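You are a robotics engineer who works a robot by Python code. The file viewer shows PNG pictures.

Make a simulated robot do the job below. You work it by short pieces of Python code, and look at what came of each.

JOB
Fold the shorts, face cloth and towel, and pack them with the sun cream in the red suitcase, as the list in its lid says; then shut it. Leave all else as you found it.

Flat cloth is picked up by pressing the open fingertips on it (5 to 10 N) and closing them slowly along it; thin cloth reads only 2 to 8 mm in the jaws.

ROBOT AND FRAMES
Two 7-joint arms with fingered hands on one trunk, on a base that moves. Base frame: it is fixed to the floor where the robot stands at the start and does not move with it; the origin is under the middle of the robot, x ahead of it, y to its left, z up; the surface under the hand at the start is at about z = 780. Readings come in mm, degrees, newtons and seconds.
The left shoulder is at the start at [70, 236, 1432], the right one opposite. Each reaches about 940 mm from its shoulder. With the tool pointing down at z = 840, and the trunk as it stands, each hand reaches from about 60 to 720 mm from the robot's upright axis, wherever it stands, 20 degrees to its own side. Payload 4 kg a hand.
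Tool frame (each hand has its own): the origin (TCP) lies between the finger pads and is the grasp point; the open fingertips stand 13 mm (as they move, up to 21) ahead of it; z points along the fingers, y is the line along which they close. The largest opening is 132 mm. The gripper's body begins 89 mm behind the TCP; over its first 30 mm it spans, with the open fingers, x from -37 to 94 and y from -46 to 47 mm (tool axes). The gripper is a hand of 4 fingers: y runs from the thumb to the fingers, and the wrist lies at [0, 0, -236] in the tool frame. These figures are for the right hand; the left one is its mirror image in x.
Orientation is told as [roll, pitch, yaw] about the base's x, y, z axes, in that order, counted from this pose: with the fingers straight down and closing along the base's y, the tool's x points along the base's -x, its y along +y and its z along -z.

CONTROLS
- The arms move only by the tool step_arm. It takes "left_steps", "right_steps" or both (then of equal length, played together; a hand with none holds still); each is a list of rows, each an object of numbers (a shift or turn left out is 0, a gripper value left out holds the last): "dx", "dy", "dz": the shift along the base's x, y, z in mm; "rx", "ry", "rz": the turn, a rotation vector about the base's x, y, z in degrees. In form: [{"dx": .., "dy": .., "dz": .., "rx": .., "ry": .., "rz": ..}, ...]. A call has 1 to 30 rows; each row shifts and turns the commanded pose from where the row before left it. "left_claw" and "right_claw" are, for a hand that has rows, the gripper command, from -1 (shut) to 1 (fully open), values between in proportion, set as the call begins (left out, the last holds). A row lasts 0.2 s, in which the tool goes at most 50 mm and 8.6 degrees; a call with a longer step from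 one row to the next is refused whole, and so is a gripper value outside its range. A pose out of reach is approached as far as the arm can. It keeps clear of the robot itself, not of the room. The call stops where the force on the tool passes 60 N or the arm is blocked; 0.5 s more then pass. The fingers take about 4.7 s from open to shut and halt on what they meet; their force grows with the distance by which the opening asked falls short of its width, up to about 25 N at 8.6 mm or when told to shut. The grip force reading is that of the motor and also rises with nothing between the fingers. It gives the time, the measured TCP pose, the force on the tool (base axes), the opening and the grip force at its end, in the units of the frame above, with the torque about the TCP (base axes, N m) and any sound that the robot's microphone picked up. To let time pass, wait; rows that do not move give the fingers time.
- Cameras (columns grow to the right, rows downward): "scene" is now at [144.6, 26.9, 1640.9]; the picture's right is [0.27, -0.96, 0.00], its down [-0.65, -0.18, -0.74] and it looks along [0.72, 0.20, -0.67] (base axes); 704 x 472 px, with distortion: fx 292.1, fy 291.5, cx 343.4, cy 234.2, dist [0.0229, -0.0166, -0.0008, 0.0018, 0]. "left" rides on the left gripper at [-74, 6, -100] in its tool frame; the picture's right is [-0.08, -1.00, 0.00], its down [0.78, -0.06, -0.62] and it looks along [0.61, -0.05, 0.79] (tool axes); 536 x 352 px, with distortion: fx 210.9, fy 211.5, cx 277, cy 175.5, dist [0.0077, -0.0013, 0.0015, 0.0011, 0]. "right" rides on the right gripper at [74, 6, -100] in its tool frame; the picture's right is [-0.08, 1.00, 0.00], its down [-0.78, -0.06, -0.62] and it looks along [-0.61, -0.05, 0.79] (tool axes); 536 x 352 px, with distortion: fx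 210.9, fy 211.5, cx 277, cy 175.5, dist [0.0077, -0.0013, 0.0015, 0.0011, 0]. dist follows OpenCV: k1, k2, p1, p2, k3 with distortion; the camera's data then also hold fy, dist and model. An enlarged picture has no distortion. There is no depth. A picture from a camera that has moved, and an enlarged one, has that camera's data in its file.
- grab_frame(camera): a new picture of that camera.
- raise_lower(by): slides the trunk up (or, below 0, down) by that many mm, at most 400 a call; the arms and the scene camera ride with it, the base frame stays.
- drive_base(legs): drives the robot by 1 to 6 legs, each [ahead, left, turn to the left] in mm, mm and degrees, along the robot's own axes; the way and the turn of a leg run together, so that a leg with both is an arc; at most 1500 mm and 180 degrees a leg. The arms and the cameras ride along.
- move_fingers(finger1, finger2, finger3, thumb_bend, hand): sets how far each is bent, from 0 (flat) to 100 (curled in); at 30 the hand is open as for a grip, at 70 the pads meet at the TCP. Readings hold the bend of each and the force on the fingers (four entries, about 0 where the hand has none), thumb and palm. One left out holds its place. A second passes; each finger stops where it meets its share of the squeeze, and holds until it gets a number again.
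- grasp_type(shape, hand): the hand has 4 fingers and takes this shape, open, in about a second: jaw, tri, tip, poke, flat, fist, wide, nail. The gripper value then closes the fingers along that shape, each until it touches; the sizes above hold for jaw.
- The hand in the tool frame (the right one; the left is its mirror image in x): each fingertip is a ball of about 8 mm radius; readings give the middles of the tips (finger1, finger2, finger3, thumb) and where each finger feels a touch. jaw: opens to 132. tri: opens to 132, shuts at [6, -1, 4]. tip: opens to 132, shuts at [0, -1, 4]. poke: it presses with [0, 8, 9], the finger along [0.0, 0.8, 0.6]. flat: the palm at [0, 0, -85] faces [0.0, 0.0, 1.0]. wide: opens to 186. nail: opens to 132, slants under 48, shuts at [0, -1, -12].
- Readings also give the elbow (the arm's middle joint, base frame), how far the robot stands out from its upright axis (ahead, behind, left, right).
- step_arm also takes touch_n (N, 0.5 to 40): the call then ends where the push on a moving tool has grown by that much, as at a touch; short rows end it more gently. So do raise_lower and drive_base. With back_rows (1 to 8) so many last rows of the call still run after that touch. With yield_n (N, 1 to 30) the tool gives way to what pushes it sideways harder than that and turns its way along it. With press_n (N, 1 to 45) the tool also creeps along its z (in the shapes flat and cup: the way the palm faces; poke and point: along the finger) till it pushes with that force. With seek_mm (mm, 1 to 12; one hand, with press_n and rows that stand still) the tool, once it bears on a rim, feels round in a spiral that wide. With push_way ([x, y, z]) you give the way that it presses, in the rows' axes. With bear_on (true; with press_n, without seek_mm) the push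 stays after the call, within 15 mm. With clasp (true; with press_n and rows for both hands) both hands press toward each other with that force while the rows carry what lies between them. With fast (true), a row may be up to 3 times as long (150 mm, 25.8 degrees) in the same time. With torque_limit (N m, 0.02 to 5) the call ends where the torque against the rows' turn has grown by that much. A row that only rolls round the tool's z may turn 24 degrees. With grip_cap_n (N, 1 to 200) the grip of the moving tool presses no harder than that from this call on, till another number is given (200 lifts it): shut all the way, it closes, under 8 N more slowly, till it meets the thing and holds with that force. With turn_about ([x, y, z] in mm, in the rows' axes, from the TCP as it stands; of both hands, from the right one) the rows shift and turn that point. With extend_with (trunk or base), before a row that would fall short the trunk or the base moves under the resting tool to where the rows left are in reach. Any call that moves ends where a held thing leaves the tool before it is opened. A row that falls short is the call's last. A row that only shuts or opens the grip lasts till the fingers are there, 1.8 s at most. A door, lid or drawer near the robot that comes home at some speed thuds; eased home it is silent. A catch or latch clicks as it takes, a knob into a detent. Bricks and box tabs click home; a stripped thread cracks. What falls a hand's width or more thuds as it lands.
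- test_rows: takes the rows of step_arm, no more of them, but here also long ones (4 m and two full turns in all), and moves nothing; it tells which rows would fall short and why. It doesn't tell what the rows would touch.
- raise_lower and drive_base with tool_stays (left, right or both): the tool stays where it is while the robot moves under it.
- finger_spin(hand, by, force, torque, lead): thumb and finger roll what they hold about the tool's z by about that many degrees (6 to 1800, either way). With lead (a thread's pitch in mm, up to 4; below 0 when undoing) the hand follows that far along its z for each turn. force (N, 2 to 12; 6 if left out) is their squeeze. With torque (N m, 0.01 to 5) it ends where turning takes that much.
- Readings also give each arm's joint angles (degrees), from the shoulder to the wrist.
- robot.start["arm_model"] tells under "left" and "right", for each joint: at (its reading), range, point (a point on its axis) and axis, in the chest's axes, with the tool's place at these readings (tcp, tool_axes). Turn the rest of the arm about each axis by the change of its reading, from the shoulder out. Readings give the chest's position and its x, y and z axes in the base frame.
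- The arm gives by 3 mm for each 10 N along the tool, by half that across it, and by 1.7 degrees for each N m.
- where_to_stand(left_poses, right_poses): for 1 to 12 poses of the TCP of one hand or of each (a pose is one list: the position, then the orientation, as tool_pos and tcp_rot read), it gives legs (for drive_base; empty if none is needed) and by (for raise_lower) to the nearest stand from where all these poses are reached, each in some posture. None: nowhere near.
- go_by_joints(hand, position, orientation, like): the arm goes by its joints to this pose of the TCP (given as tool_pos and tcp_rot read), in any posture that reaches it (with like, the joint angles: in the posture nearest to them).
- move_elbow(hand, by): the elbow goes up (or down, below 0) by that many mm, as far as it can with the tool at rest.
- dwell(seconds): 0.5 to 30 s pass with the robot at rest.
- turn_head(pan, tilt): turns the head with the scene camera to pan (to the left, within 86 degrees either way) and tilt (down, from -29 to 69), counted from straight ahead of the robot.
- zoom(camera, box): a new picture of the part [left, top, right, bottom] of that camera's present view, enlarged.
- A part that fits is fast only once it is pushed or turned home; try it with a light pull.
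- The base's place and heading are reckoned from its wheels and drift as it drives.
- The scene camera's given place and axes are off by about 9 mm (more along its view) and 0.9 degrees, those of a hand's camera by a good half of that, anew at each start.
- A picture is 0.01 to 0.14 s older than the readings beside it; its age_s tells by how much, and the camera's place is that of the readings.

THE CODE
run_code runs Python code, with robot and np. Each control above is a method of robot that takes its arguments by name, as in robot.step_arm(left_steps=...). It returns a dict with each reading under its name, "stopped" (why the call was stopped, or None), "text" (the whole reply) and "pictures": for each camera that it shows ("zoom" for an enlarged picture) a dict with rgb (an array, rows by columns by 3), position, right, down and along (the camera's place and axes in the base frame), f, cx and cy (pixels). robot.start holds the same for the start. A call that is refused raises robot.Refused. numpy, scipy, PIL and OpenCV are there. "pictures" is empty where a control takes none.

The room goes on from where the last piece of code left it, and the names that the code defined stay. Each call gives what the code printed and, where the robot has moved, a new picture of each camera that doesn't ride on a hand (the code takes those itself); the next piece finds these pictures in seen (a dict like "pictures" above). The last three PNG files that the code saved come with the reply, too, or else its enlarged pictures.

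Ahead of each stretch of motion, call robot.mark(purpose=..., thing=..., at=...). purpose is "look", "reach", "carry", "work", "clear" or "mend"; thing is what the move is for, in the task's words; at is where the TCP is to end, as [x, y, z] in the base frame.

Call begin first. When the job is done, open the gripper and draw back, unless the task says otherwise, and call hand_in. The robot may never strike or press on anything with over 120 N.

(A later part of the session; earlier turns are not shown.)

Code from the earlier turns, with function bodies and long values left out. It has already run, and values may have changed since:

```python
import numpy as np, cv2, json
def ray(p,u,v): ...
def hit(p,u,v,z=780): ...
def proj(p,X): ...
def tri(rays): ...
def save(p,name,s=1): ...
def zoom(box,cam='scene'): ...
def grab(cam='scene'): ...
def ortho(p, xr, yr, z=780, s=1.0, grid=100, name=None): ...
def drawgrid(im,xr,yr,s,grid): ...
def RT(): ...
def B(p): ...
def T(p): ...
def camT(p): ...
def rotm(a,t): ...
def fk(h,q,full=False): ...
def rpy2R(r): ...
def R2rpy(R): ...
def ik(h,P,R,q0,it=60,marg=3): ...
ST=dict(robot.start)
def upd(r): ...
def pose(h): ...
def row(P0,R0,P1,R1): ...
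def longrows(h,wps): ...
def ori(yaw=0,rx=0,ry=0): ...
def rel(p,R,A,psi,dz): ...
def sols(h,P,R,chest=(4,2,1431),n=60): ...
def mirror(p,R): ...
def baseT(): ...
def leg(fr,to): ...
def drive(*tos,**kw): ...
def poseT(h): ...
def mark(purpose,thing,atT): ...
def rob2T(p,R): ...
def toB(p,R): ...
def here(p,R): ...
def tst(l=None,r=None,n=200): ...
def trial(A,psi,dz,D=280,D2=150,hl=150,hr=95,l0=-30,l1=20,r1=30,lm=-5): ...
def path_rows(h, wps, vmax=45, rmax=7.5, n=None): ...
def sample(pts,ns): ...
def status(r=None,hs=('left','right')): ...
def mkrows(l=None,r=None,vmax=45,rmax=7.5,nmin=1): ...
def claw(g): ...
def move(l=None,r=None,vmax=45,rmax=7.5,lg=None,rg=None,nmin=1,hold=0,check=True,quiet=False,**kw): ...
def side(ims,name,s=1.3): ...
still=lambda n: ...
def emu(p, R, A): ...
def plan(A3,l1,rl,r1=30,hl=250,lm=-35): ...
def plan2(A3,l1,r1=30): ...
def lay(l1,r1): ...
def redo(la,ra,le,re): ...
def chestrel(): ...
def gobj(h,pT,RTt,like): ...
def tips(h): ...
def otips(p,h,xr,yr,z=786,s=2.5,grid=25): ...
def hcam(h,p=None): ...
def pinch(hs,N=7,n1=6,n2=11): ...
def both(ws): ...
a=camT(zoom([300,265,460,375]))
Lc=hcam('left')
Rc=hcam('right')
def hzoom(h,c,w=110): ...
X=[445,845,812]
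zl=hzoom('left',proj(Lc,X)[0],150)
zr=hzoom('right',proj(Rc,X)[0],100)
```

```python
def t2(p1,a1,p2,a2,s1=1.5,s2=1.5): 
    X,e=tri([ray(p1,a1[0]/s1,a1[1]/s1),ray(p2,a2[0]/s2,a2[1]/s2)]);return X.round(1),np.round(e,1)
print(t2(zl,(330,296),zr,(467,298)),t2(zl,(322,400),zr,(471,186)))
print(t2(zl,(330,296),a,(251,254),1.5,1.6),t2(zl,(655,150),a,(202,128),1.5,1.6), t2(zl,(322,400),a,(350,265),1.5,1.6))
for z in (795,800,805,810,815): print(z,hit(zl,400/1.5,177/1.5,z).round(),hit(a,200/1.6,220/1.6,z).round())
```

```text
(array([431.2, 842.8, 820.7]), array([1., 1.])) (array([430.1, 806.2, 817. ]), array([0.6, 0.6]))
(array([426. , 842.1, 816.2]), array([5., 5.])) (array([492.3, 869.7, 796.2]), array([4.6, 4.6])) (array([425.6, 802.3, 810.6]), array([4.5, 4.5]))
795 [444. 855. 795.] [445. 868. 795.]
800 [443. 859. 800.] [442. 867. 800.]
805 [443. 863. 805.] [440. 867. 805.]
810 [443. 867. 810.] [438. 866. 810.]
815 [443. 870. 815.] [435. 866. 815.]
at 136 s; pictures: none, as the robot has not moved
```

```python
n=np.array([-.723,-.691,0])
ax=np.cross([0,0,-1],n);ax/=np.linalg.norm(ax)
Rs=rotm(ax,np.radians(25))@ori(-46.3)
print(Rs.round(2))
tipoff=np.array([0,53,5.])
def tcp_for(tip,R,off=tipoff): return np.array(tip,float)-R@off
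s0=np.array([451,862,816.])
L=[(tcp_for(s0+[0,0,45],Rs),Rs),(tcp_for(s0,Rs),Rs),(tcp_for(s0+n*130+[0,0,1],Rs),Rs),(tcp_for(s0+n*250+[0,0,-4],Rs),Rs)]
Rr=[([470,520,890],ori(90))]*4
print(tst([toB(*x) for x in L],[toB(*x) for x in Rr],250))
```

```text
[[-0.69  0.66 -0.31]
 [ 0.72  0.63 -0.29]
 [-0.   -0.42 -0.91]]
['every row is in reach']
at 136 s; pictures: scene
```

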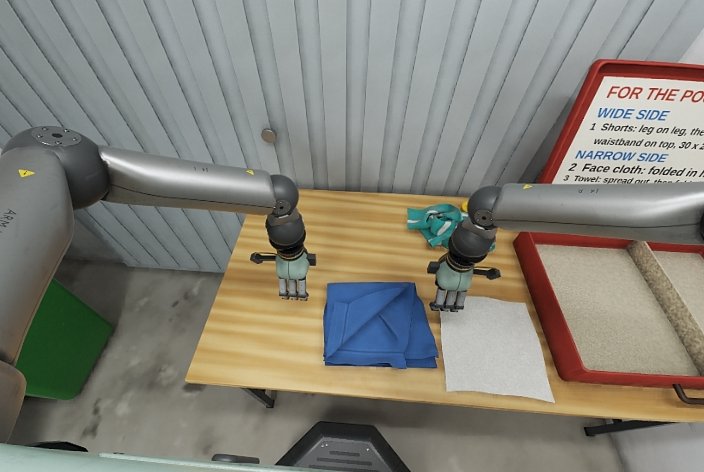

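```python
print(tst([toB(*x) for x in L]))
mark('mend','shorts',L[-1][0])
move(l=L[:2],vmax=20,rmax=8.3,lg=90)
print(tips('left').round())
Lc=hcam('left');Rc=hcam('right');side([Lc,hzoom('right',proj(Rc,[430,843,820])[0],130)],'a.png',1.5)
```

```text
['every row is in reach']
left [417.1 829.5 843.6] [-25.2   0.4 -46.1] gap 87.8 gf 0.1 F [-0.8  1.7 -1.1] q [85, 11, -133, 74, -36, 29, -156]
stopped: None {"left joints allow a turn about the tool's z of": [20.0, -360.0]}
[[466. 845. 816.]
 [449. 861. 816.]
 [433. 877. 817.]
 [380. 794. 863.]]
Traceback (most recent call last):
  File "code61", line 6, in <module>
    Lc=hcam('left');Rc=hcam('right');side([Lc,hzoom('right',proj(Rc,[430,843,820])[0],130)],'a.png',1.5)
                                     ~~~~^^^^^^^^^^^^^^^^^^^^^^^^^^^^^^^^^^^^^^^^^^^^^^^^^^^^^^^^^^^^^^^
  File "code20", line 6, in side
    save(np.hstack([i['rgb'] if isinstance(i,dict) else i for i in ims]),name,s)
         ~~~~~~~~~^^^^^^^^^^^^^^^^^^^^^^^^^^^^^^^^^^^^^^^^^^^^^^^^^^^^^^
ValueError: all the input array dimensions except for the concatenation axis must match exactly, but along dimension 0, the array at index 0 has size 352 and the array at index 1 has size 351
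at 140 s; pictures: scene, 384_zoom.png
```

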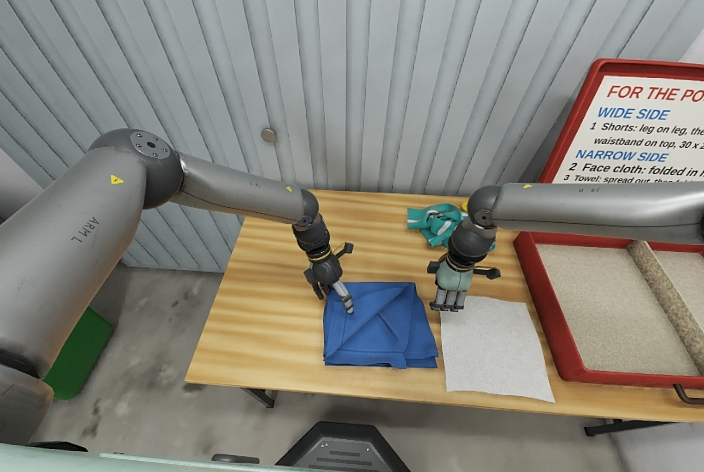

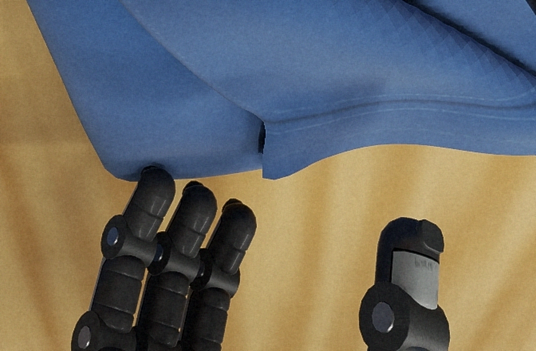

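```python
def side(ims,name,s=1.3):
    A=[i['rgb'] if isinstance(i,dict) else i for i in ims];H=max(x.shape[0] for x in A)
    save(np.hstack([np.pad(x,((0,H-x.shape[0]),(0,0),(0,0))) for x in A]),name,s)
move(l=L[2:3],vmax=12)
Lc=hcam('left');Rc=hcam('right');side([Lc,Rc],'a.png',1.5)
a=camT(zoom([300,265,460,375]));save(a,'b.png',1.3)
```

```text
left [323.4 741.5 844. ] [-25.   -0.1 -46.5] gap 88.1 gf 0.1 F [-0.4  1.2 -1. ] q [82, 6, -128, 87, -37, 15, -145]
stopped: None {"left joints allow a turn about the tool's z of": [40.0, -340.0]}
at 143 s; pictures: scene, a.png, b.png
```

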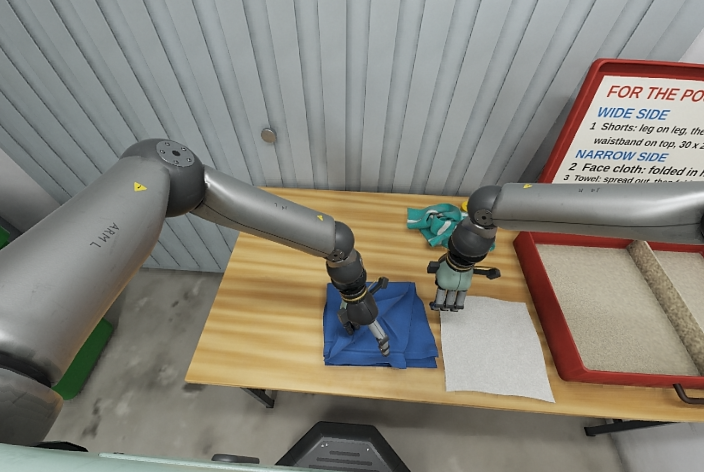

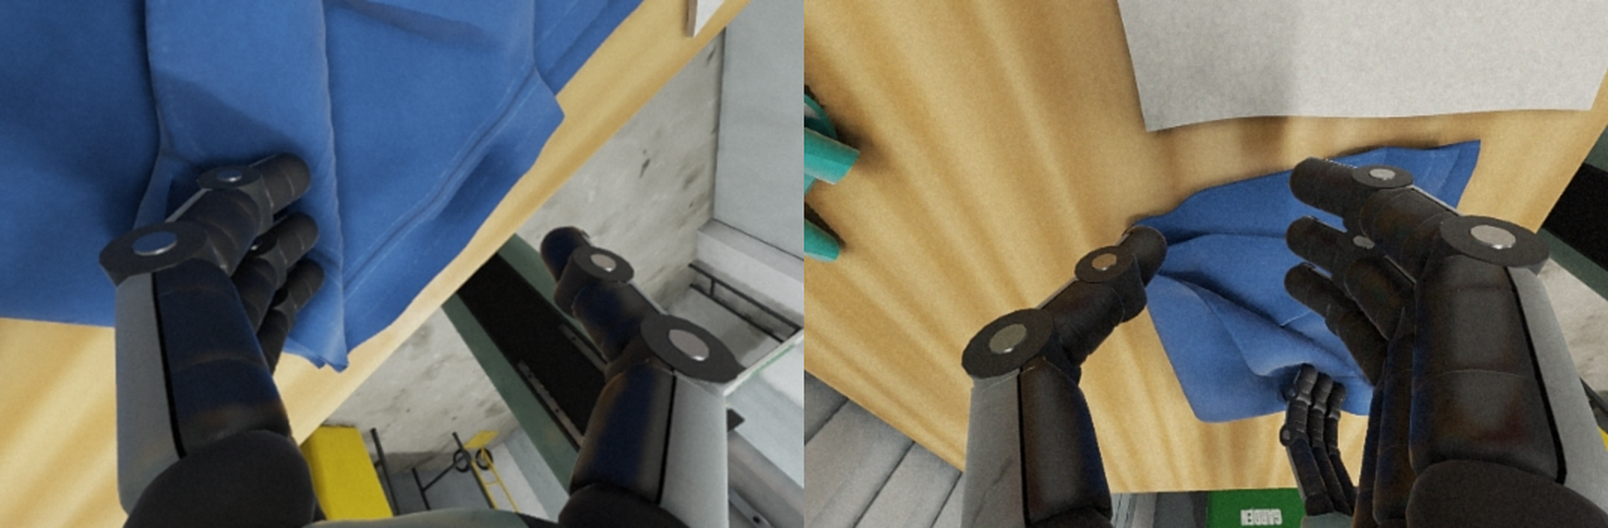

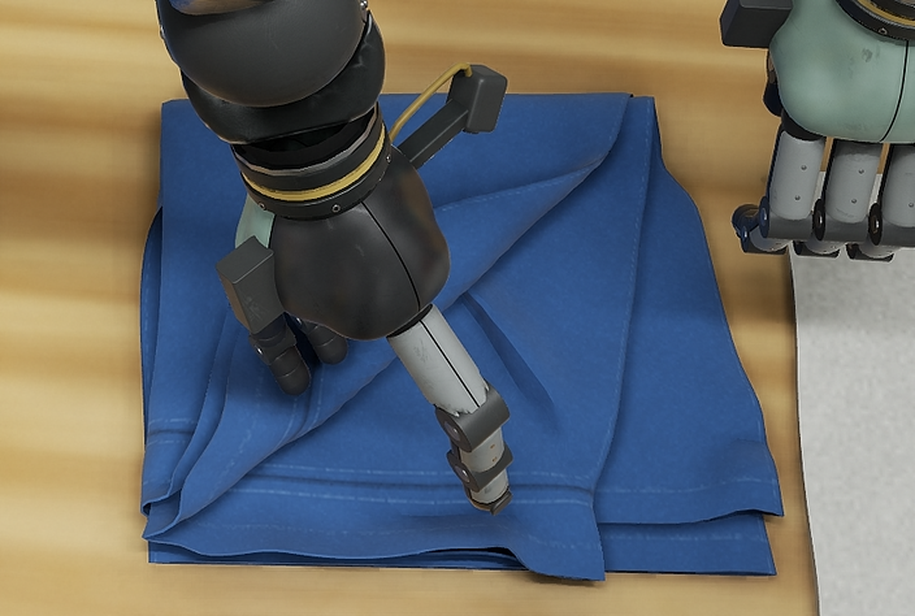

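```python
Rv=ori(-46.3)
P,_=poseT('left')
move(l=[(P+[3,3,22],Rs),([398,812,862],Rv)],vmax=16,rmax=5,lg=40)
Lc=hcam('left');zr=hzoom('right',proj(Rc,[400,815,815])[0],130);zl=hzoom('left',proj(Lc,[400,815,815])[0],170)
side([zl,zr],'a.png',1.5)
a=camT(zoom([300,265,460,375]));save(a,'b.png',1.3)
```

```text
left [398.1 812.3 861.5] [  0.    0.1 -46.5] gap 39.8 gf 0.0 F [0.1 0.1 0.4] q [90, 3, -129, 90, -51, -1, -140]
stopped: None {"left joints allow a turn about the tool's z of": [40.0, -330.0]}
at 146 s; pictures: scene, a.png, b.png
```

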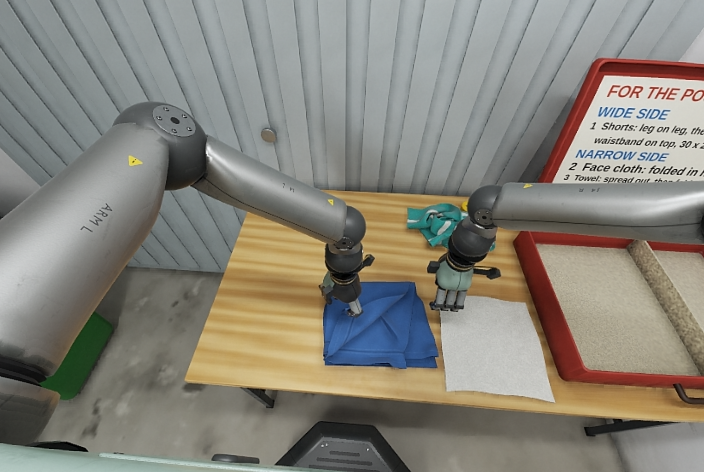

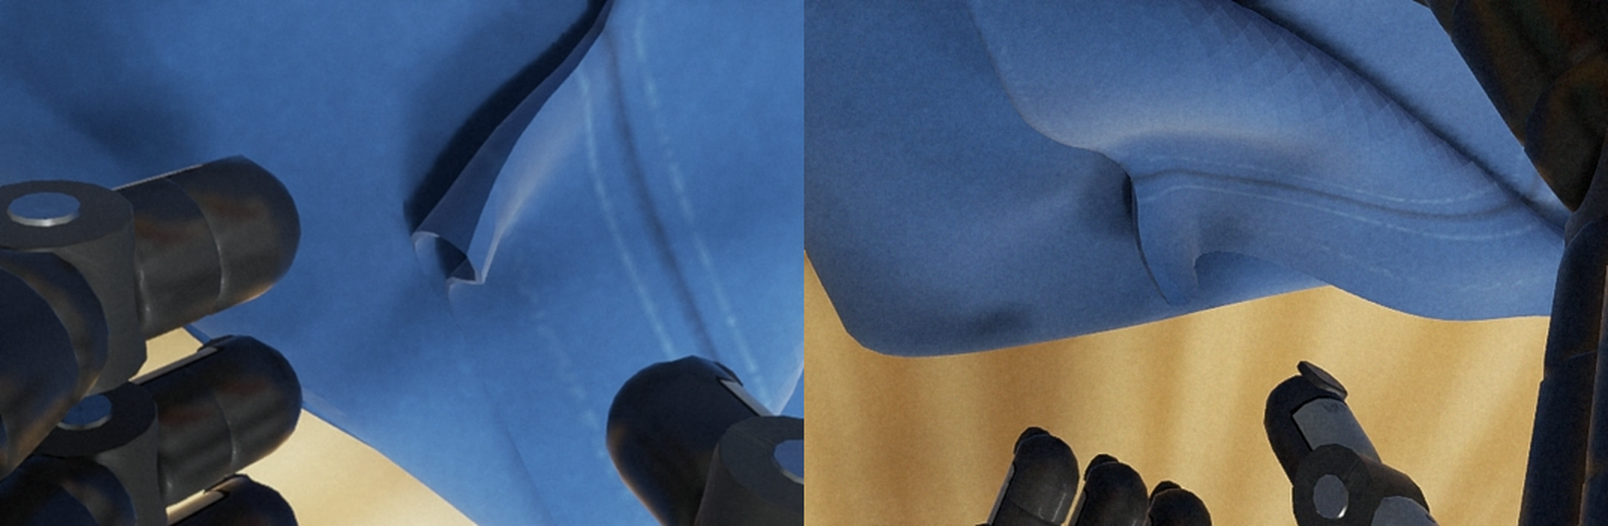

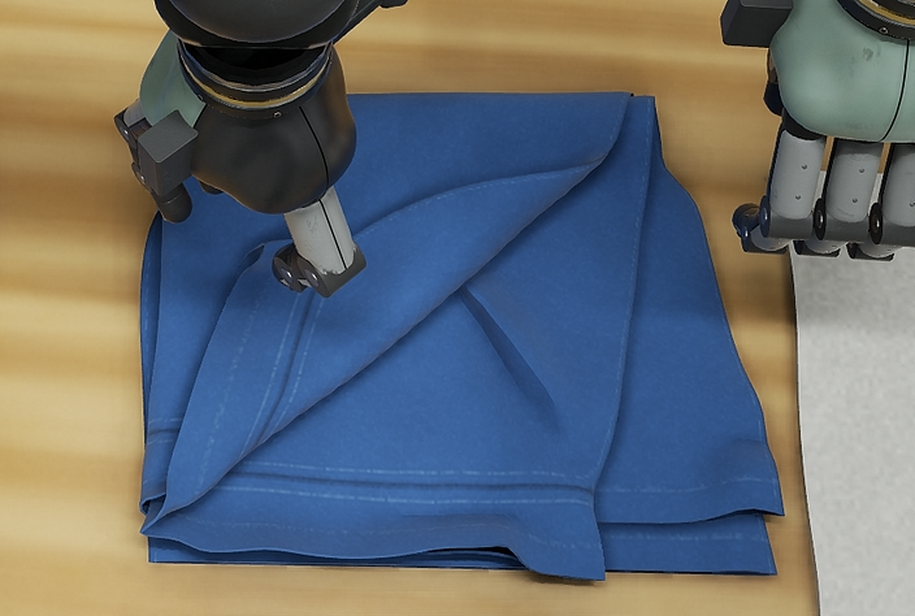

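```python
print(t2(zl,(413,236),zr,(366,303)),t2(zl,(482,282),zr,(390,292)),t2(zl,(482,282),zr,(366,303)),t2(zl,(580,62),zr,(326,174)))
print(tips('left').round())
side([otips(Lc,'left',(340,460),(750,870),z=z,s=5) for z in (812,825)],'b.png',1)
```

```text
(array([409.5, 805.9, 830.1]), array([2., 2.])) (array([401.2, 802. , 831.3]), array([5.1, 5.1])) (array([405.5, 800.2, 835.7]), array([7.3, 7.3])) (array([413.4, 774.5, 816.6]), array([6.5, 6.5]))
[[435. 815. 856.]
 [418. 831. 856.]
 [403. 849. 856.]
 [376. 791. 857.]]
at 146 s; pictures: b.png
```

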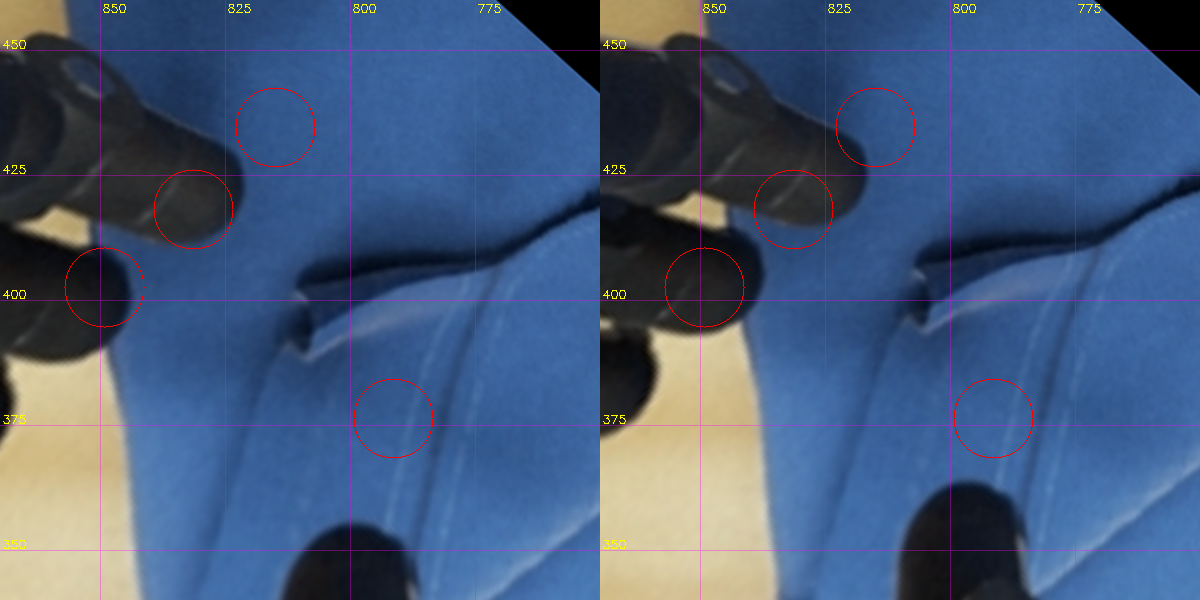

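```python
Rc0=ori(-56)
Re=rotm(ax,np.radians(-30))@ori(-50)
L=[([400,795,821],Rc0),([392,790,850],Rc0),([350,760,880],rotm(ax,np.radians(-10))@ori(-52)),([305,724,850],Re),([292,713,822],Re)]
print(tst([toB(*x) for x in L]))
move(l=L[:1],vmax=14,quiet=True)
r=upd(robot.step_arm(left_steps=still(8),left_claw=-1));status(r,['left']);print(ST['left_fingertips'])
move(l=L[1:2],vmax=10)
Lc=hcam('left');zr=hzoom('right',proj(Rc,[395,790,830])[0],150)
side([Lc,zr],'a.png',1.5)
```

```text
['left hand would fall short: row 4, 5 (row 4: joint 2 at its end (1 is at the shoulder); short by 22.0 mm and 7.0 degrees; another posture of the arm reaches the last pose; with extend_with the robot l']
left [399.8 794.8 821. ] [ -0.1   0.  -55.7] gap 0.0 gf 25.5 F [-0.1  0.   0. ] q [85, -2, -133, 82, -47, 0, -150]
stopped: None {'left_mean force': [0.16, 0.07, 0.08], 'right_mean force': [-0.1, -0.03, -0.4], "left joints allow a turn about the tool's z of": [30.0, -350.0]}
[[-23.9, -10.2, -1.0], [0.6, 13.8, 7.8], [23.0, -9.1, -1.5], [1.2, -2.5, 2.5]]
left [391.9 790.3 849.7] [  0.    0.  -56.3] gap 0.0 gf 24.9 F [ 0.2 -0.1 -0.3] q [89, -1, -131, 88, -49, 0, -147]
stopped: None {"left joints allow a turn about the tool's z of": [30.0, -340.0]}
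at 152 s; pictures: scene, a.png
```

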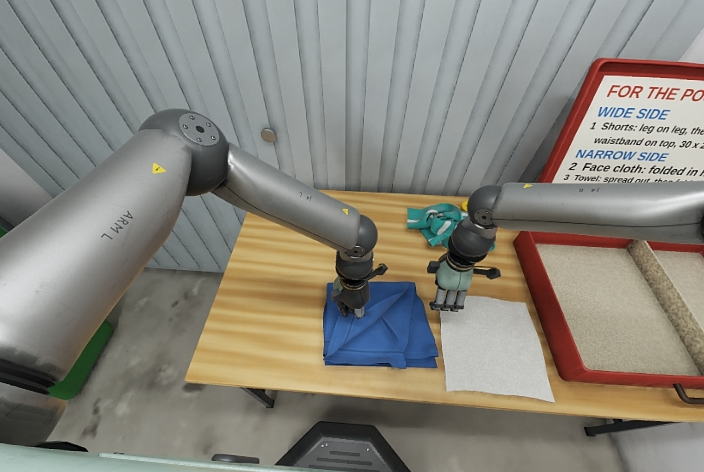

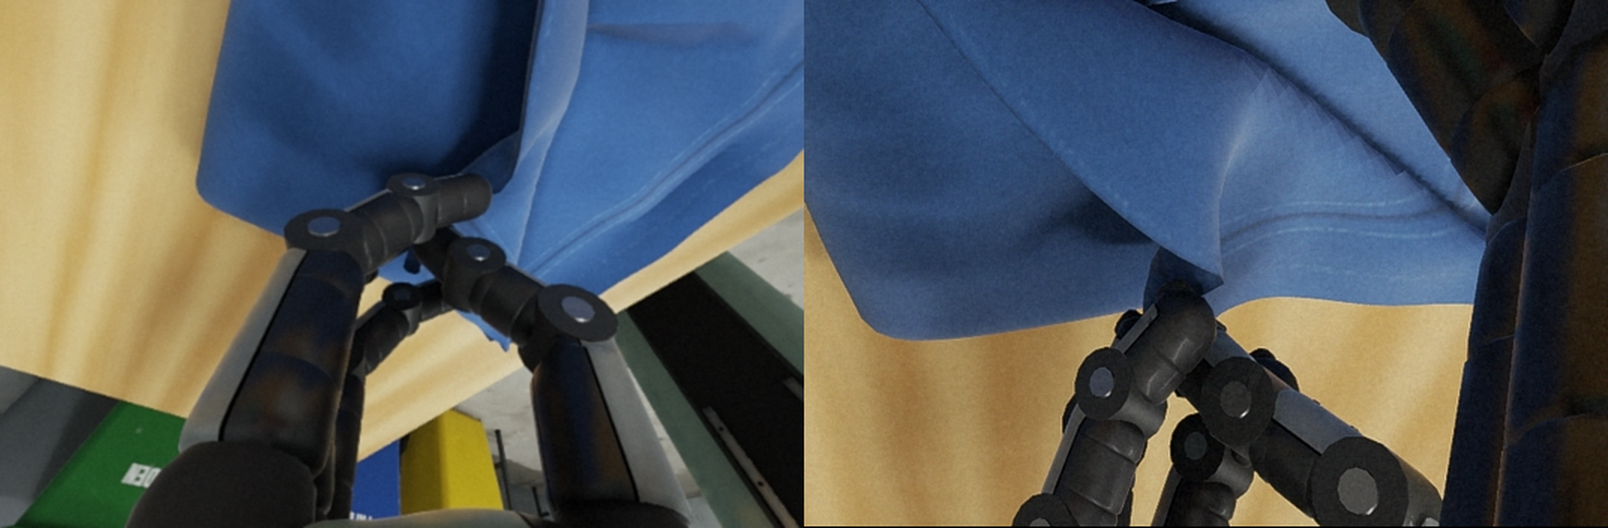

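```python
for an in (-35,-28,-20,-10,0):
    Re=ori(-50,0,an)
    L=[([352,762,878],ori(-53,0,an/3)),([308,724,852],ori(-50,0,an*.8)),([291,711,822],Re)]
    t=tst([toB(*x) for x in L]);print(an,t)
    if 'short' not in str(t):break
move(l=L,vmax=16,rmax=4)
Lc=hcam('left');Rc=hcam('right');side([Lc,Rc],'a.png',1.5)
a=camT(zoom([300,265,460,375]));save(a,'b.png',1.3)
```

```text
-35 ['every row is in reach']
left [291.2 710.6 822.4] [ 28.3 -21.5 -55.2] gap 0.0 gf 25.0 F [ 1.4 -1.9  1.1] q [65, -21, -130, 90, -81, -54, -103]
stopped: None {"left joints allow a turn about the tool's z of": [0.0, -280.0]}
at 155 s; pictures: scene, a.png, b.png
```

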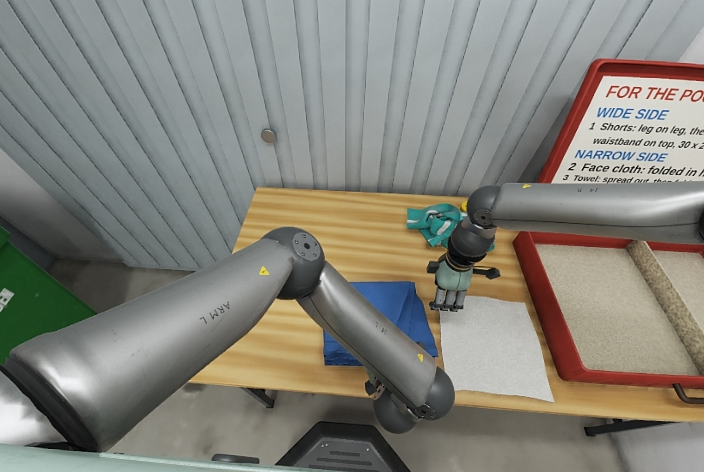

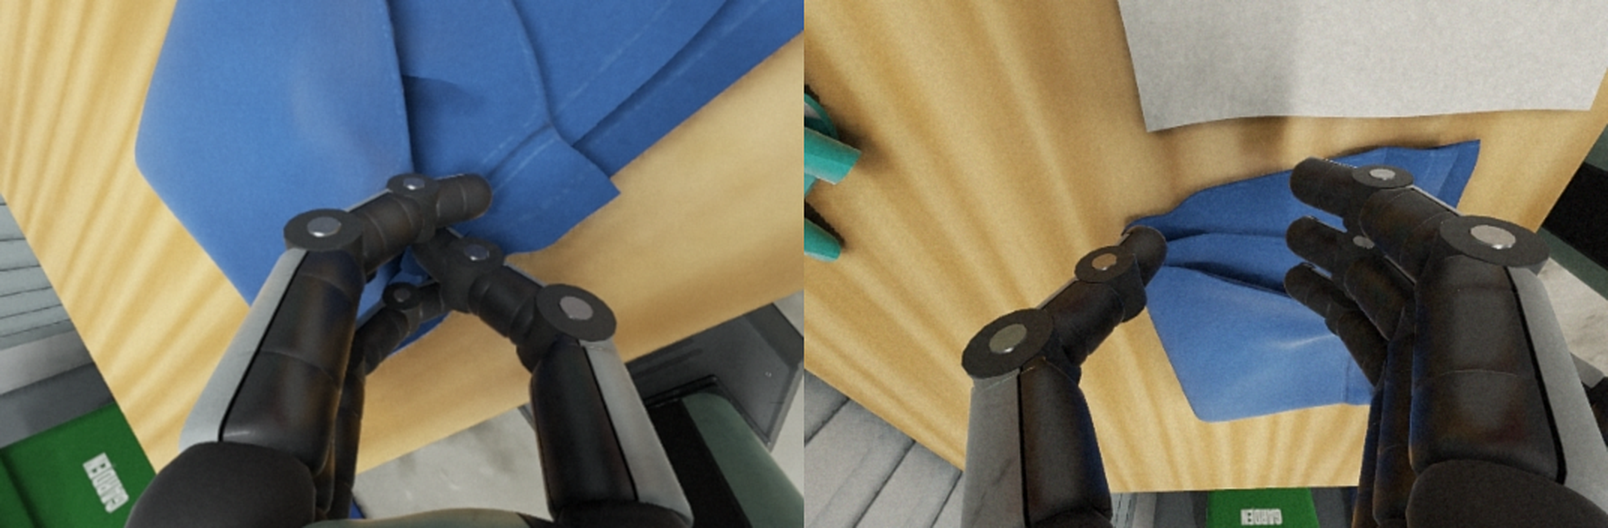

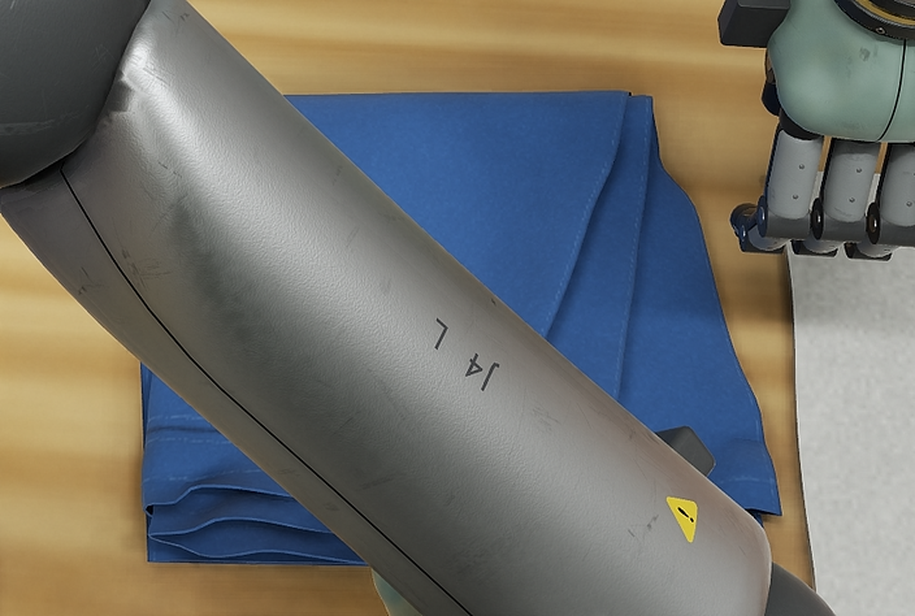

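```python
mark('clear','shorts',[262,705,850])
r=upd(robot.step_arm(left_steps=still(5),left_claw=claw(36)))
move(l=[([283,707,815],ori(-50,0,-15)),([250,695,813],ori(-50,0,-8)),([255,705,865],ori(-48,0,0))],vmax=14,rmax=7,quiet=True)
mark('reach','shorts',[480,845,860])
move(l=[([500,900,880],ori(90))],vmax=30,rmax=8.4,lg=62)
a=camT(zoom([300,265,460,375]));save(a,'a.png',1.6)
Lc=hcam('left');Rc=hcam('right')
side([ortho(p,(220,560),(540,900),z=795,s=1.8,grid=50) for p in (Lc,Rc,a)],'b.png',1)
```

```text
left [499.6 900.8 879.7] [-0.   0.3 89.9] gap 61.6 gf 0.1 F [ 0.1  0.1 -0.1] q [74, 19, -98, 72, -72, -10, -38]
stopped: None {"left joints allow a turn about the tool's z of": [160.0, -210.0]}
at 163 s; pictures: scene, a.png, b.png
```

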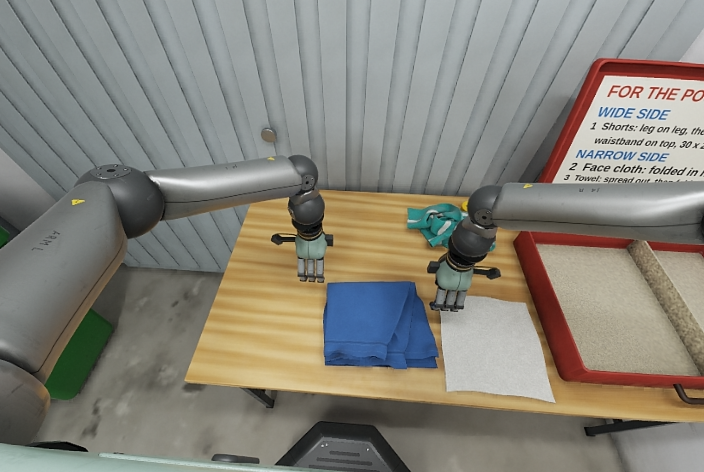

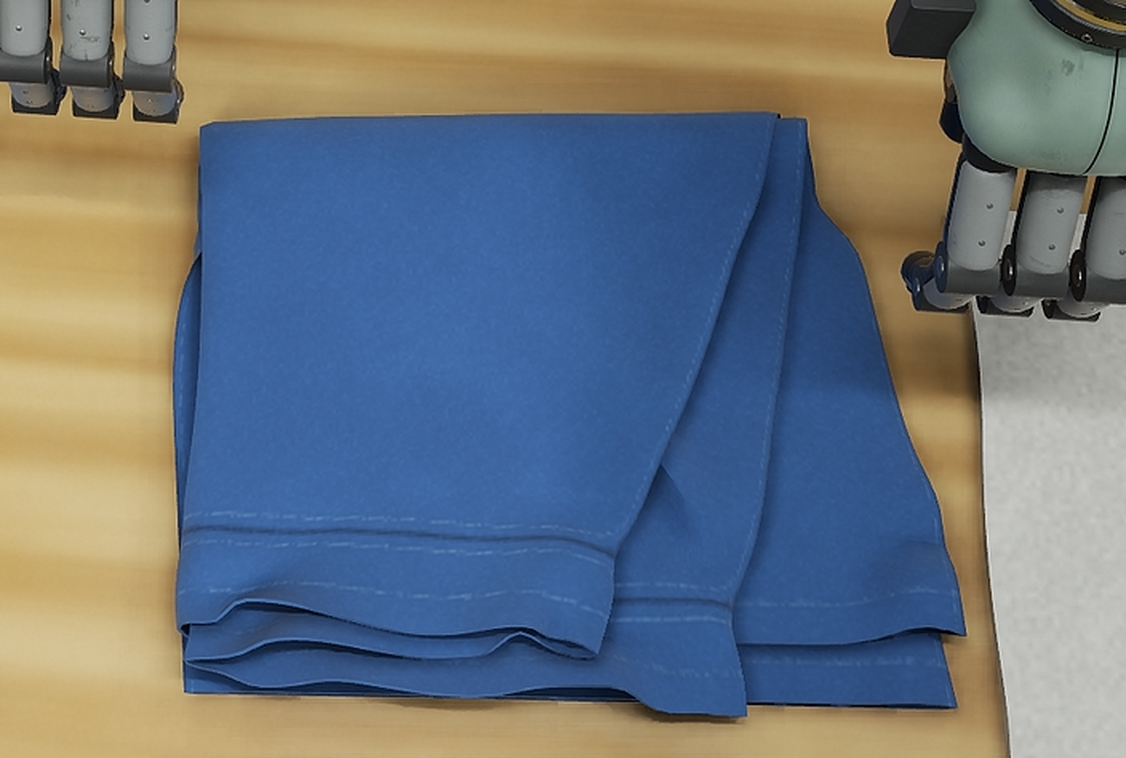

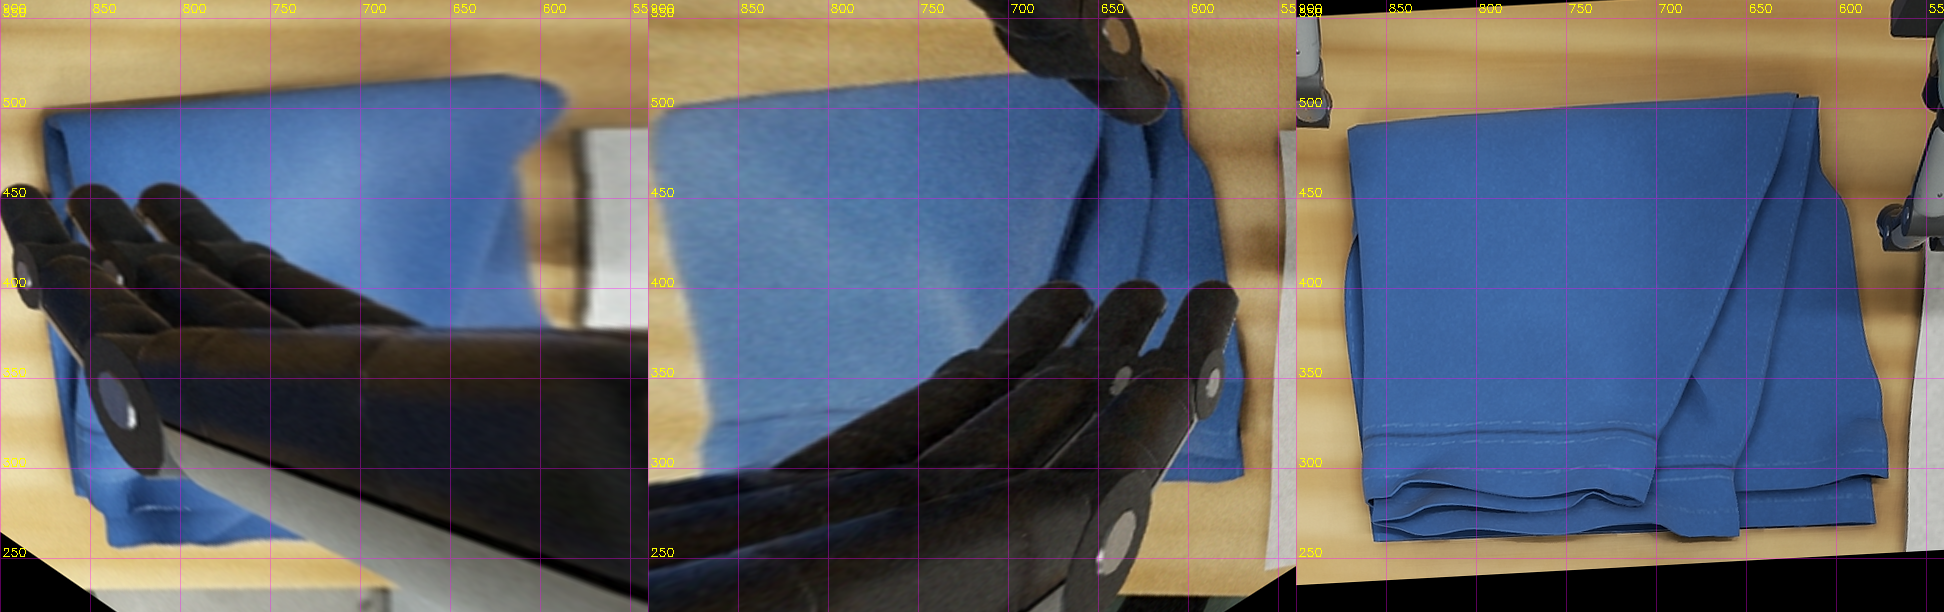

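```python
S8=camT(grab())
c=camT(zoom([500,215,704,400]));save(c,'a.png',1.6)
print(c['rgb'].shape)
ortho(S8,(200,800),(-250,400),z=783,s=1.3,grid=50,name='o0.png');
```

```text
(474, 704, 3)
at 163 s; pictures: a.png, o0.png
```

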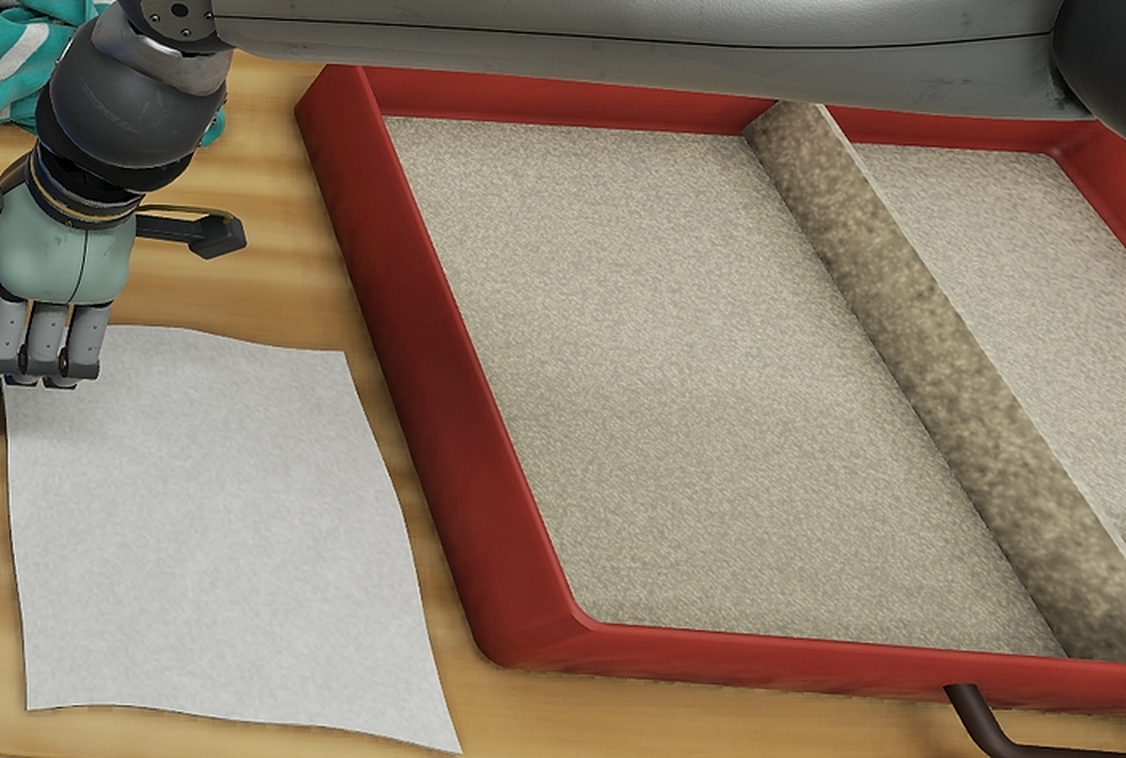

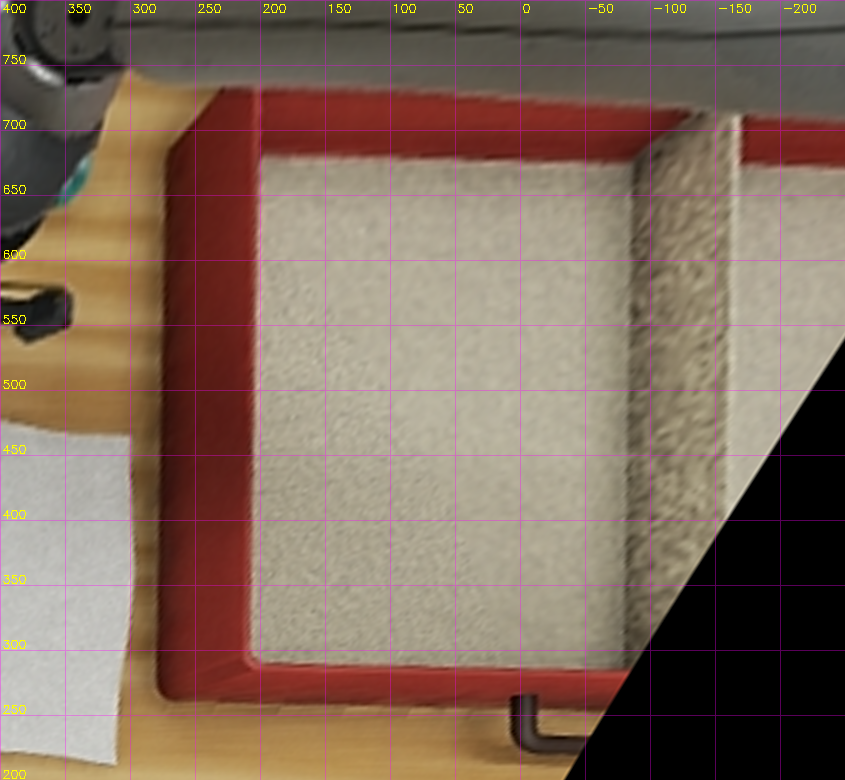

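```python
Rt=rotm([0,0,1],np.radians(5))@ori(90,0,10)
nose=lambda v:498+(870-v)*21/240
vl,vr=836,662
ul,ur=nose(vl)+13-32,nose(vr)+13-32
mark('reach','shorts',[ur,vr,800])
move(l=[([ul,vl,860],Rt),([ul,vl,832],Rt)],r=[([ur,vr,862],Rt),([ur,vr,832],Rt)],vmax=22,lg=48,rg=48)
Lc=hcam('left');Rc=hcam('right');side([Lc,Rc],'a.png',1.5)
side([otips(Lc,'left',(410,570),(760,920),z=793,s=4),otips(Rc,'right',(410,570),(580,740),z=793,s=4)],'b.png',1)
```

```text
left [482.8 836.3 832.5] [10.  -0.1 94.8] gap 48.4 gf 0.0 F [0.1 0.5 0.2] q [72, 1, -108, 46, -71, 7, -37]
right [497.3 661.8 831.7] [10.1  0.  95.3] gap 47.6 gf 0.1 F [-0.   0.2  0. ] q [79, 9, -122, 55, -63, 16, -45]
stopped: None {"left joints allow a turn about the tool's z of": [160.0, -230.0], "right joints allow a turn about the tool's z of": [240.0, -140.0]}
at 165 s; pictures: scene, a.png, b.png
```

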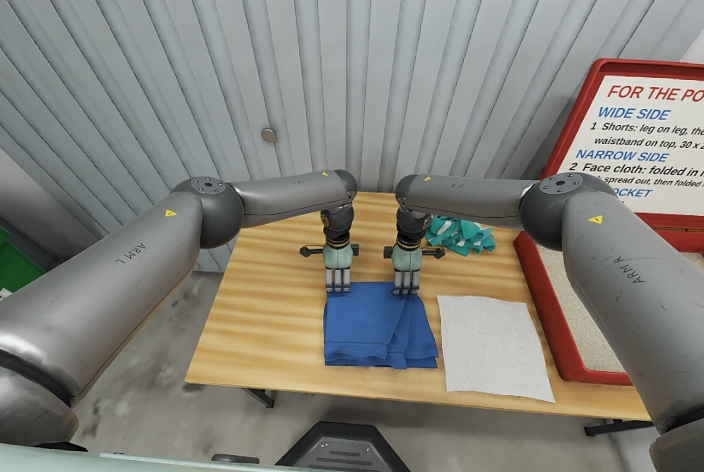

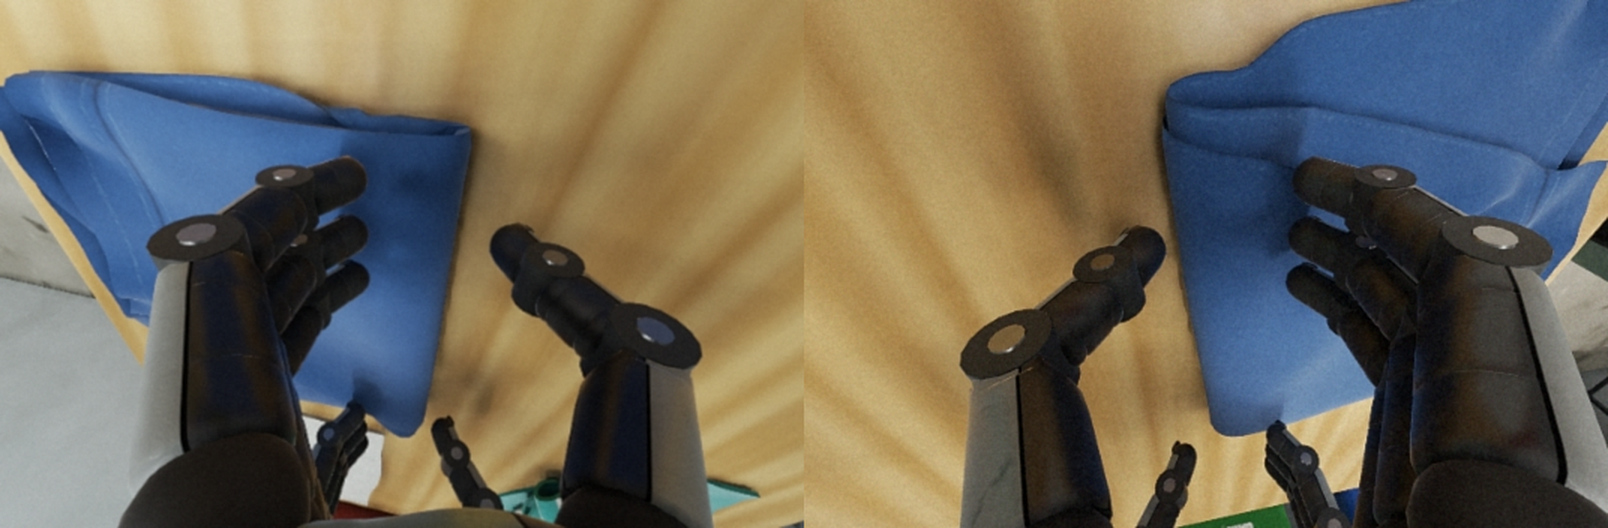

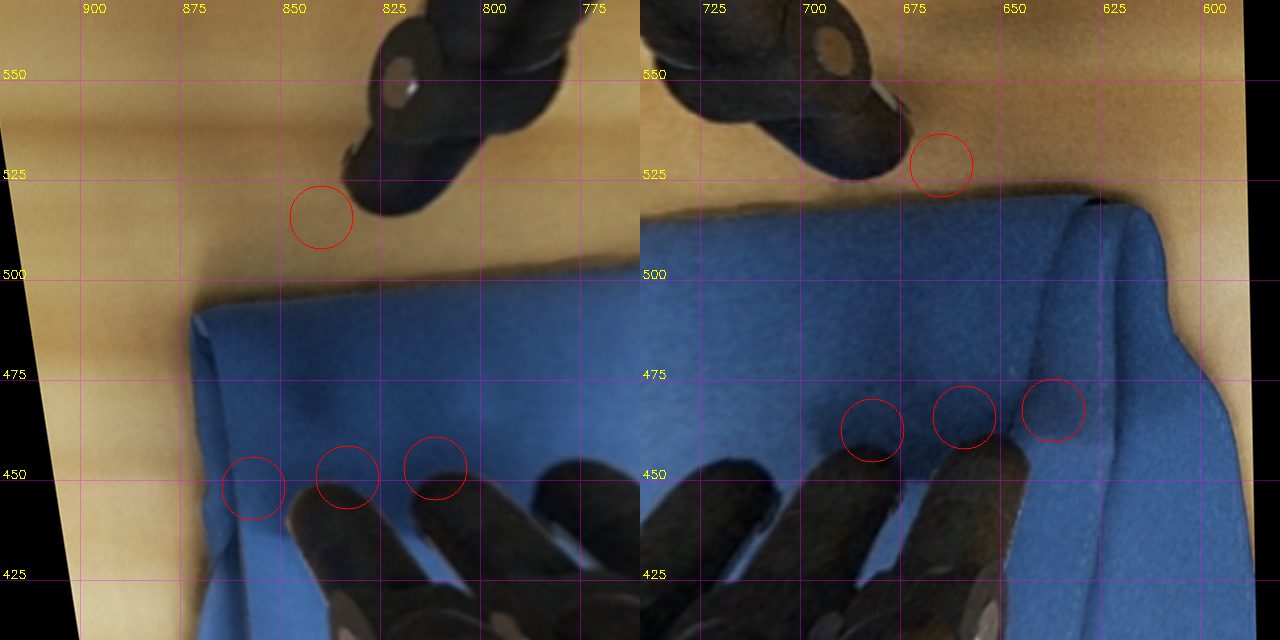

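```python
ul,ur,vr=477,499.5,665
mark('carry','shorts',[595,10,810])
move(l=[([ul,vl,803],Rt)],r=[([ur,vr,806],Rt)],vmax=14,quiet=True)
pinch(('left','right'),N=8)
Lc=hcam('left');Rc=hcam('right');side([Lc,Rc],'a.png',1.5)
Rt0=ori(95)
move(l=[([ul-4,vl-1.5,825],Rt),([ul-22,vl-3,890],Rt0)],r=[([ur-4,vr+1.5,828],Rt),([ur-22,vr,892],Rt0)],vmax=18)
Lc=hcam('left');Rc=hcam('right');side([Lc,Rc],'b.png',1.5)
a=camT(zoom([290,250,470,375]));save(a,'c.png',1.4)
```

```text
left [475.2 835.3 798. ] [10.3  0.  95.2] gap 48.4 gf 0.0 F [-0.2 -0.3  2.9] q [69, -3, -110, 39, -68, 8, -40]
right [500.7 665.2 800.8] [ 9.6  0.  95.2] gap 46.8 gf 0.0 F [-1.  -0.6  8.4] q [75, 5, -124, 46, -60, 18, -47]
stopped: None {'left_mean force': [0.1, -0.04, 2.82], 'right_mean force': [-0.4, -0.47, 5.42], 'right_touch': [None, None, None, [0.6, -36.5, 13.9]], "left joints allow a turn about the tool's z of": [160.0, -240.0], "right joints allow a turn about the tool's z of": [360.0, -140.0]}
left [474.7 834.7 797.7] [10.4  0.  95.1] gap 10.1 gf 25.3 F [-2.  -0.9  7.9] q [68, -3, -110, 38, -68, 9, -40]
right [498.3 666.7 800.5] [10.3  0.3 94.8] gap 12.5 gf 25.2 F [-2.2  2.1  6.8] q [74, 4, -125, 45, -61, 19, -47]
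stopped: None {'left_mean force': [-1.68, -1.23, 7.71], 'right_mean force': [-2.61, 0.78, 7.76], "left joints allow a turn about the tool's z of": [160.0, -310.0], "right joints allow a turn about the tool's z of": [360.0, -140.0]}
left [[-23.4, 8.7, 4.2], [-0.2, 12.9, 5.8], [23.5, 17.4, 4.0], [0.1, -9.6, 1.8]]
right [[23.7, 7.9, 3.7], [0.5, 13.4, 5.5], [-22.5, 11.0, 3.7], [0.2, -10.8, 1.3]]
left [455.3 834.1 887.1] [-0.5  0.  95.1] gap 9.4 gf 24.9 F [ 0.3 -2.6 -0.4] q [76, 13, -102, 79, -72, -11, -19]
right [478.  664.3 889.6] [-0.3 -0.1 95.3] gap 11.3 gf 25.2 F [-0.9  2.6 -1.2] q [85, 22, -116, 84, -62, -2, -32]
stopped: None {"left joints allow a turn about the tool's z of": [170.0, -190.0], "right joints allow a turn about the tool's z of": [210.0, -150.0]}
at 174 s; pictures: scene, a.png, b.png, c.png
```

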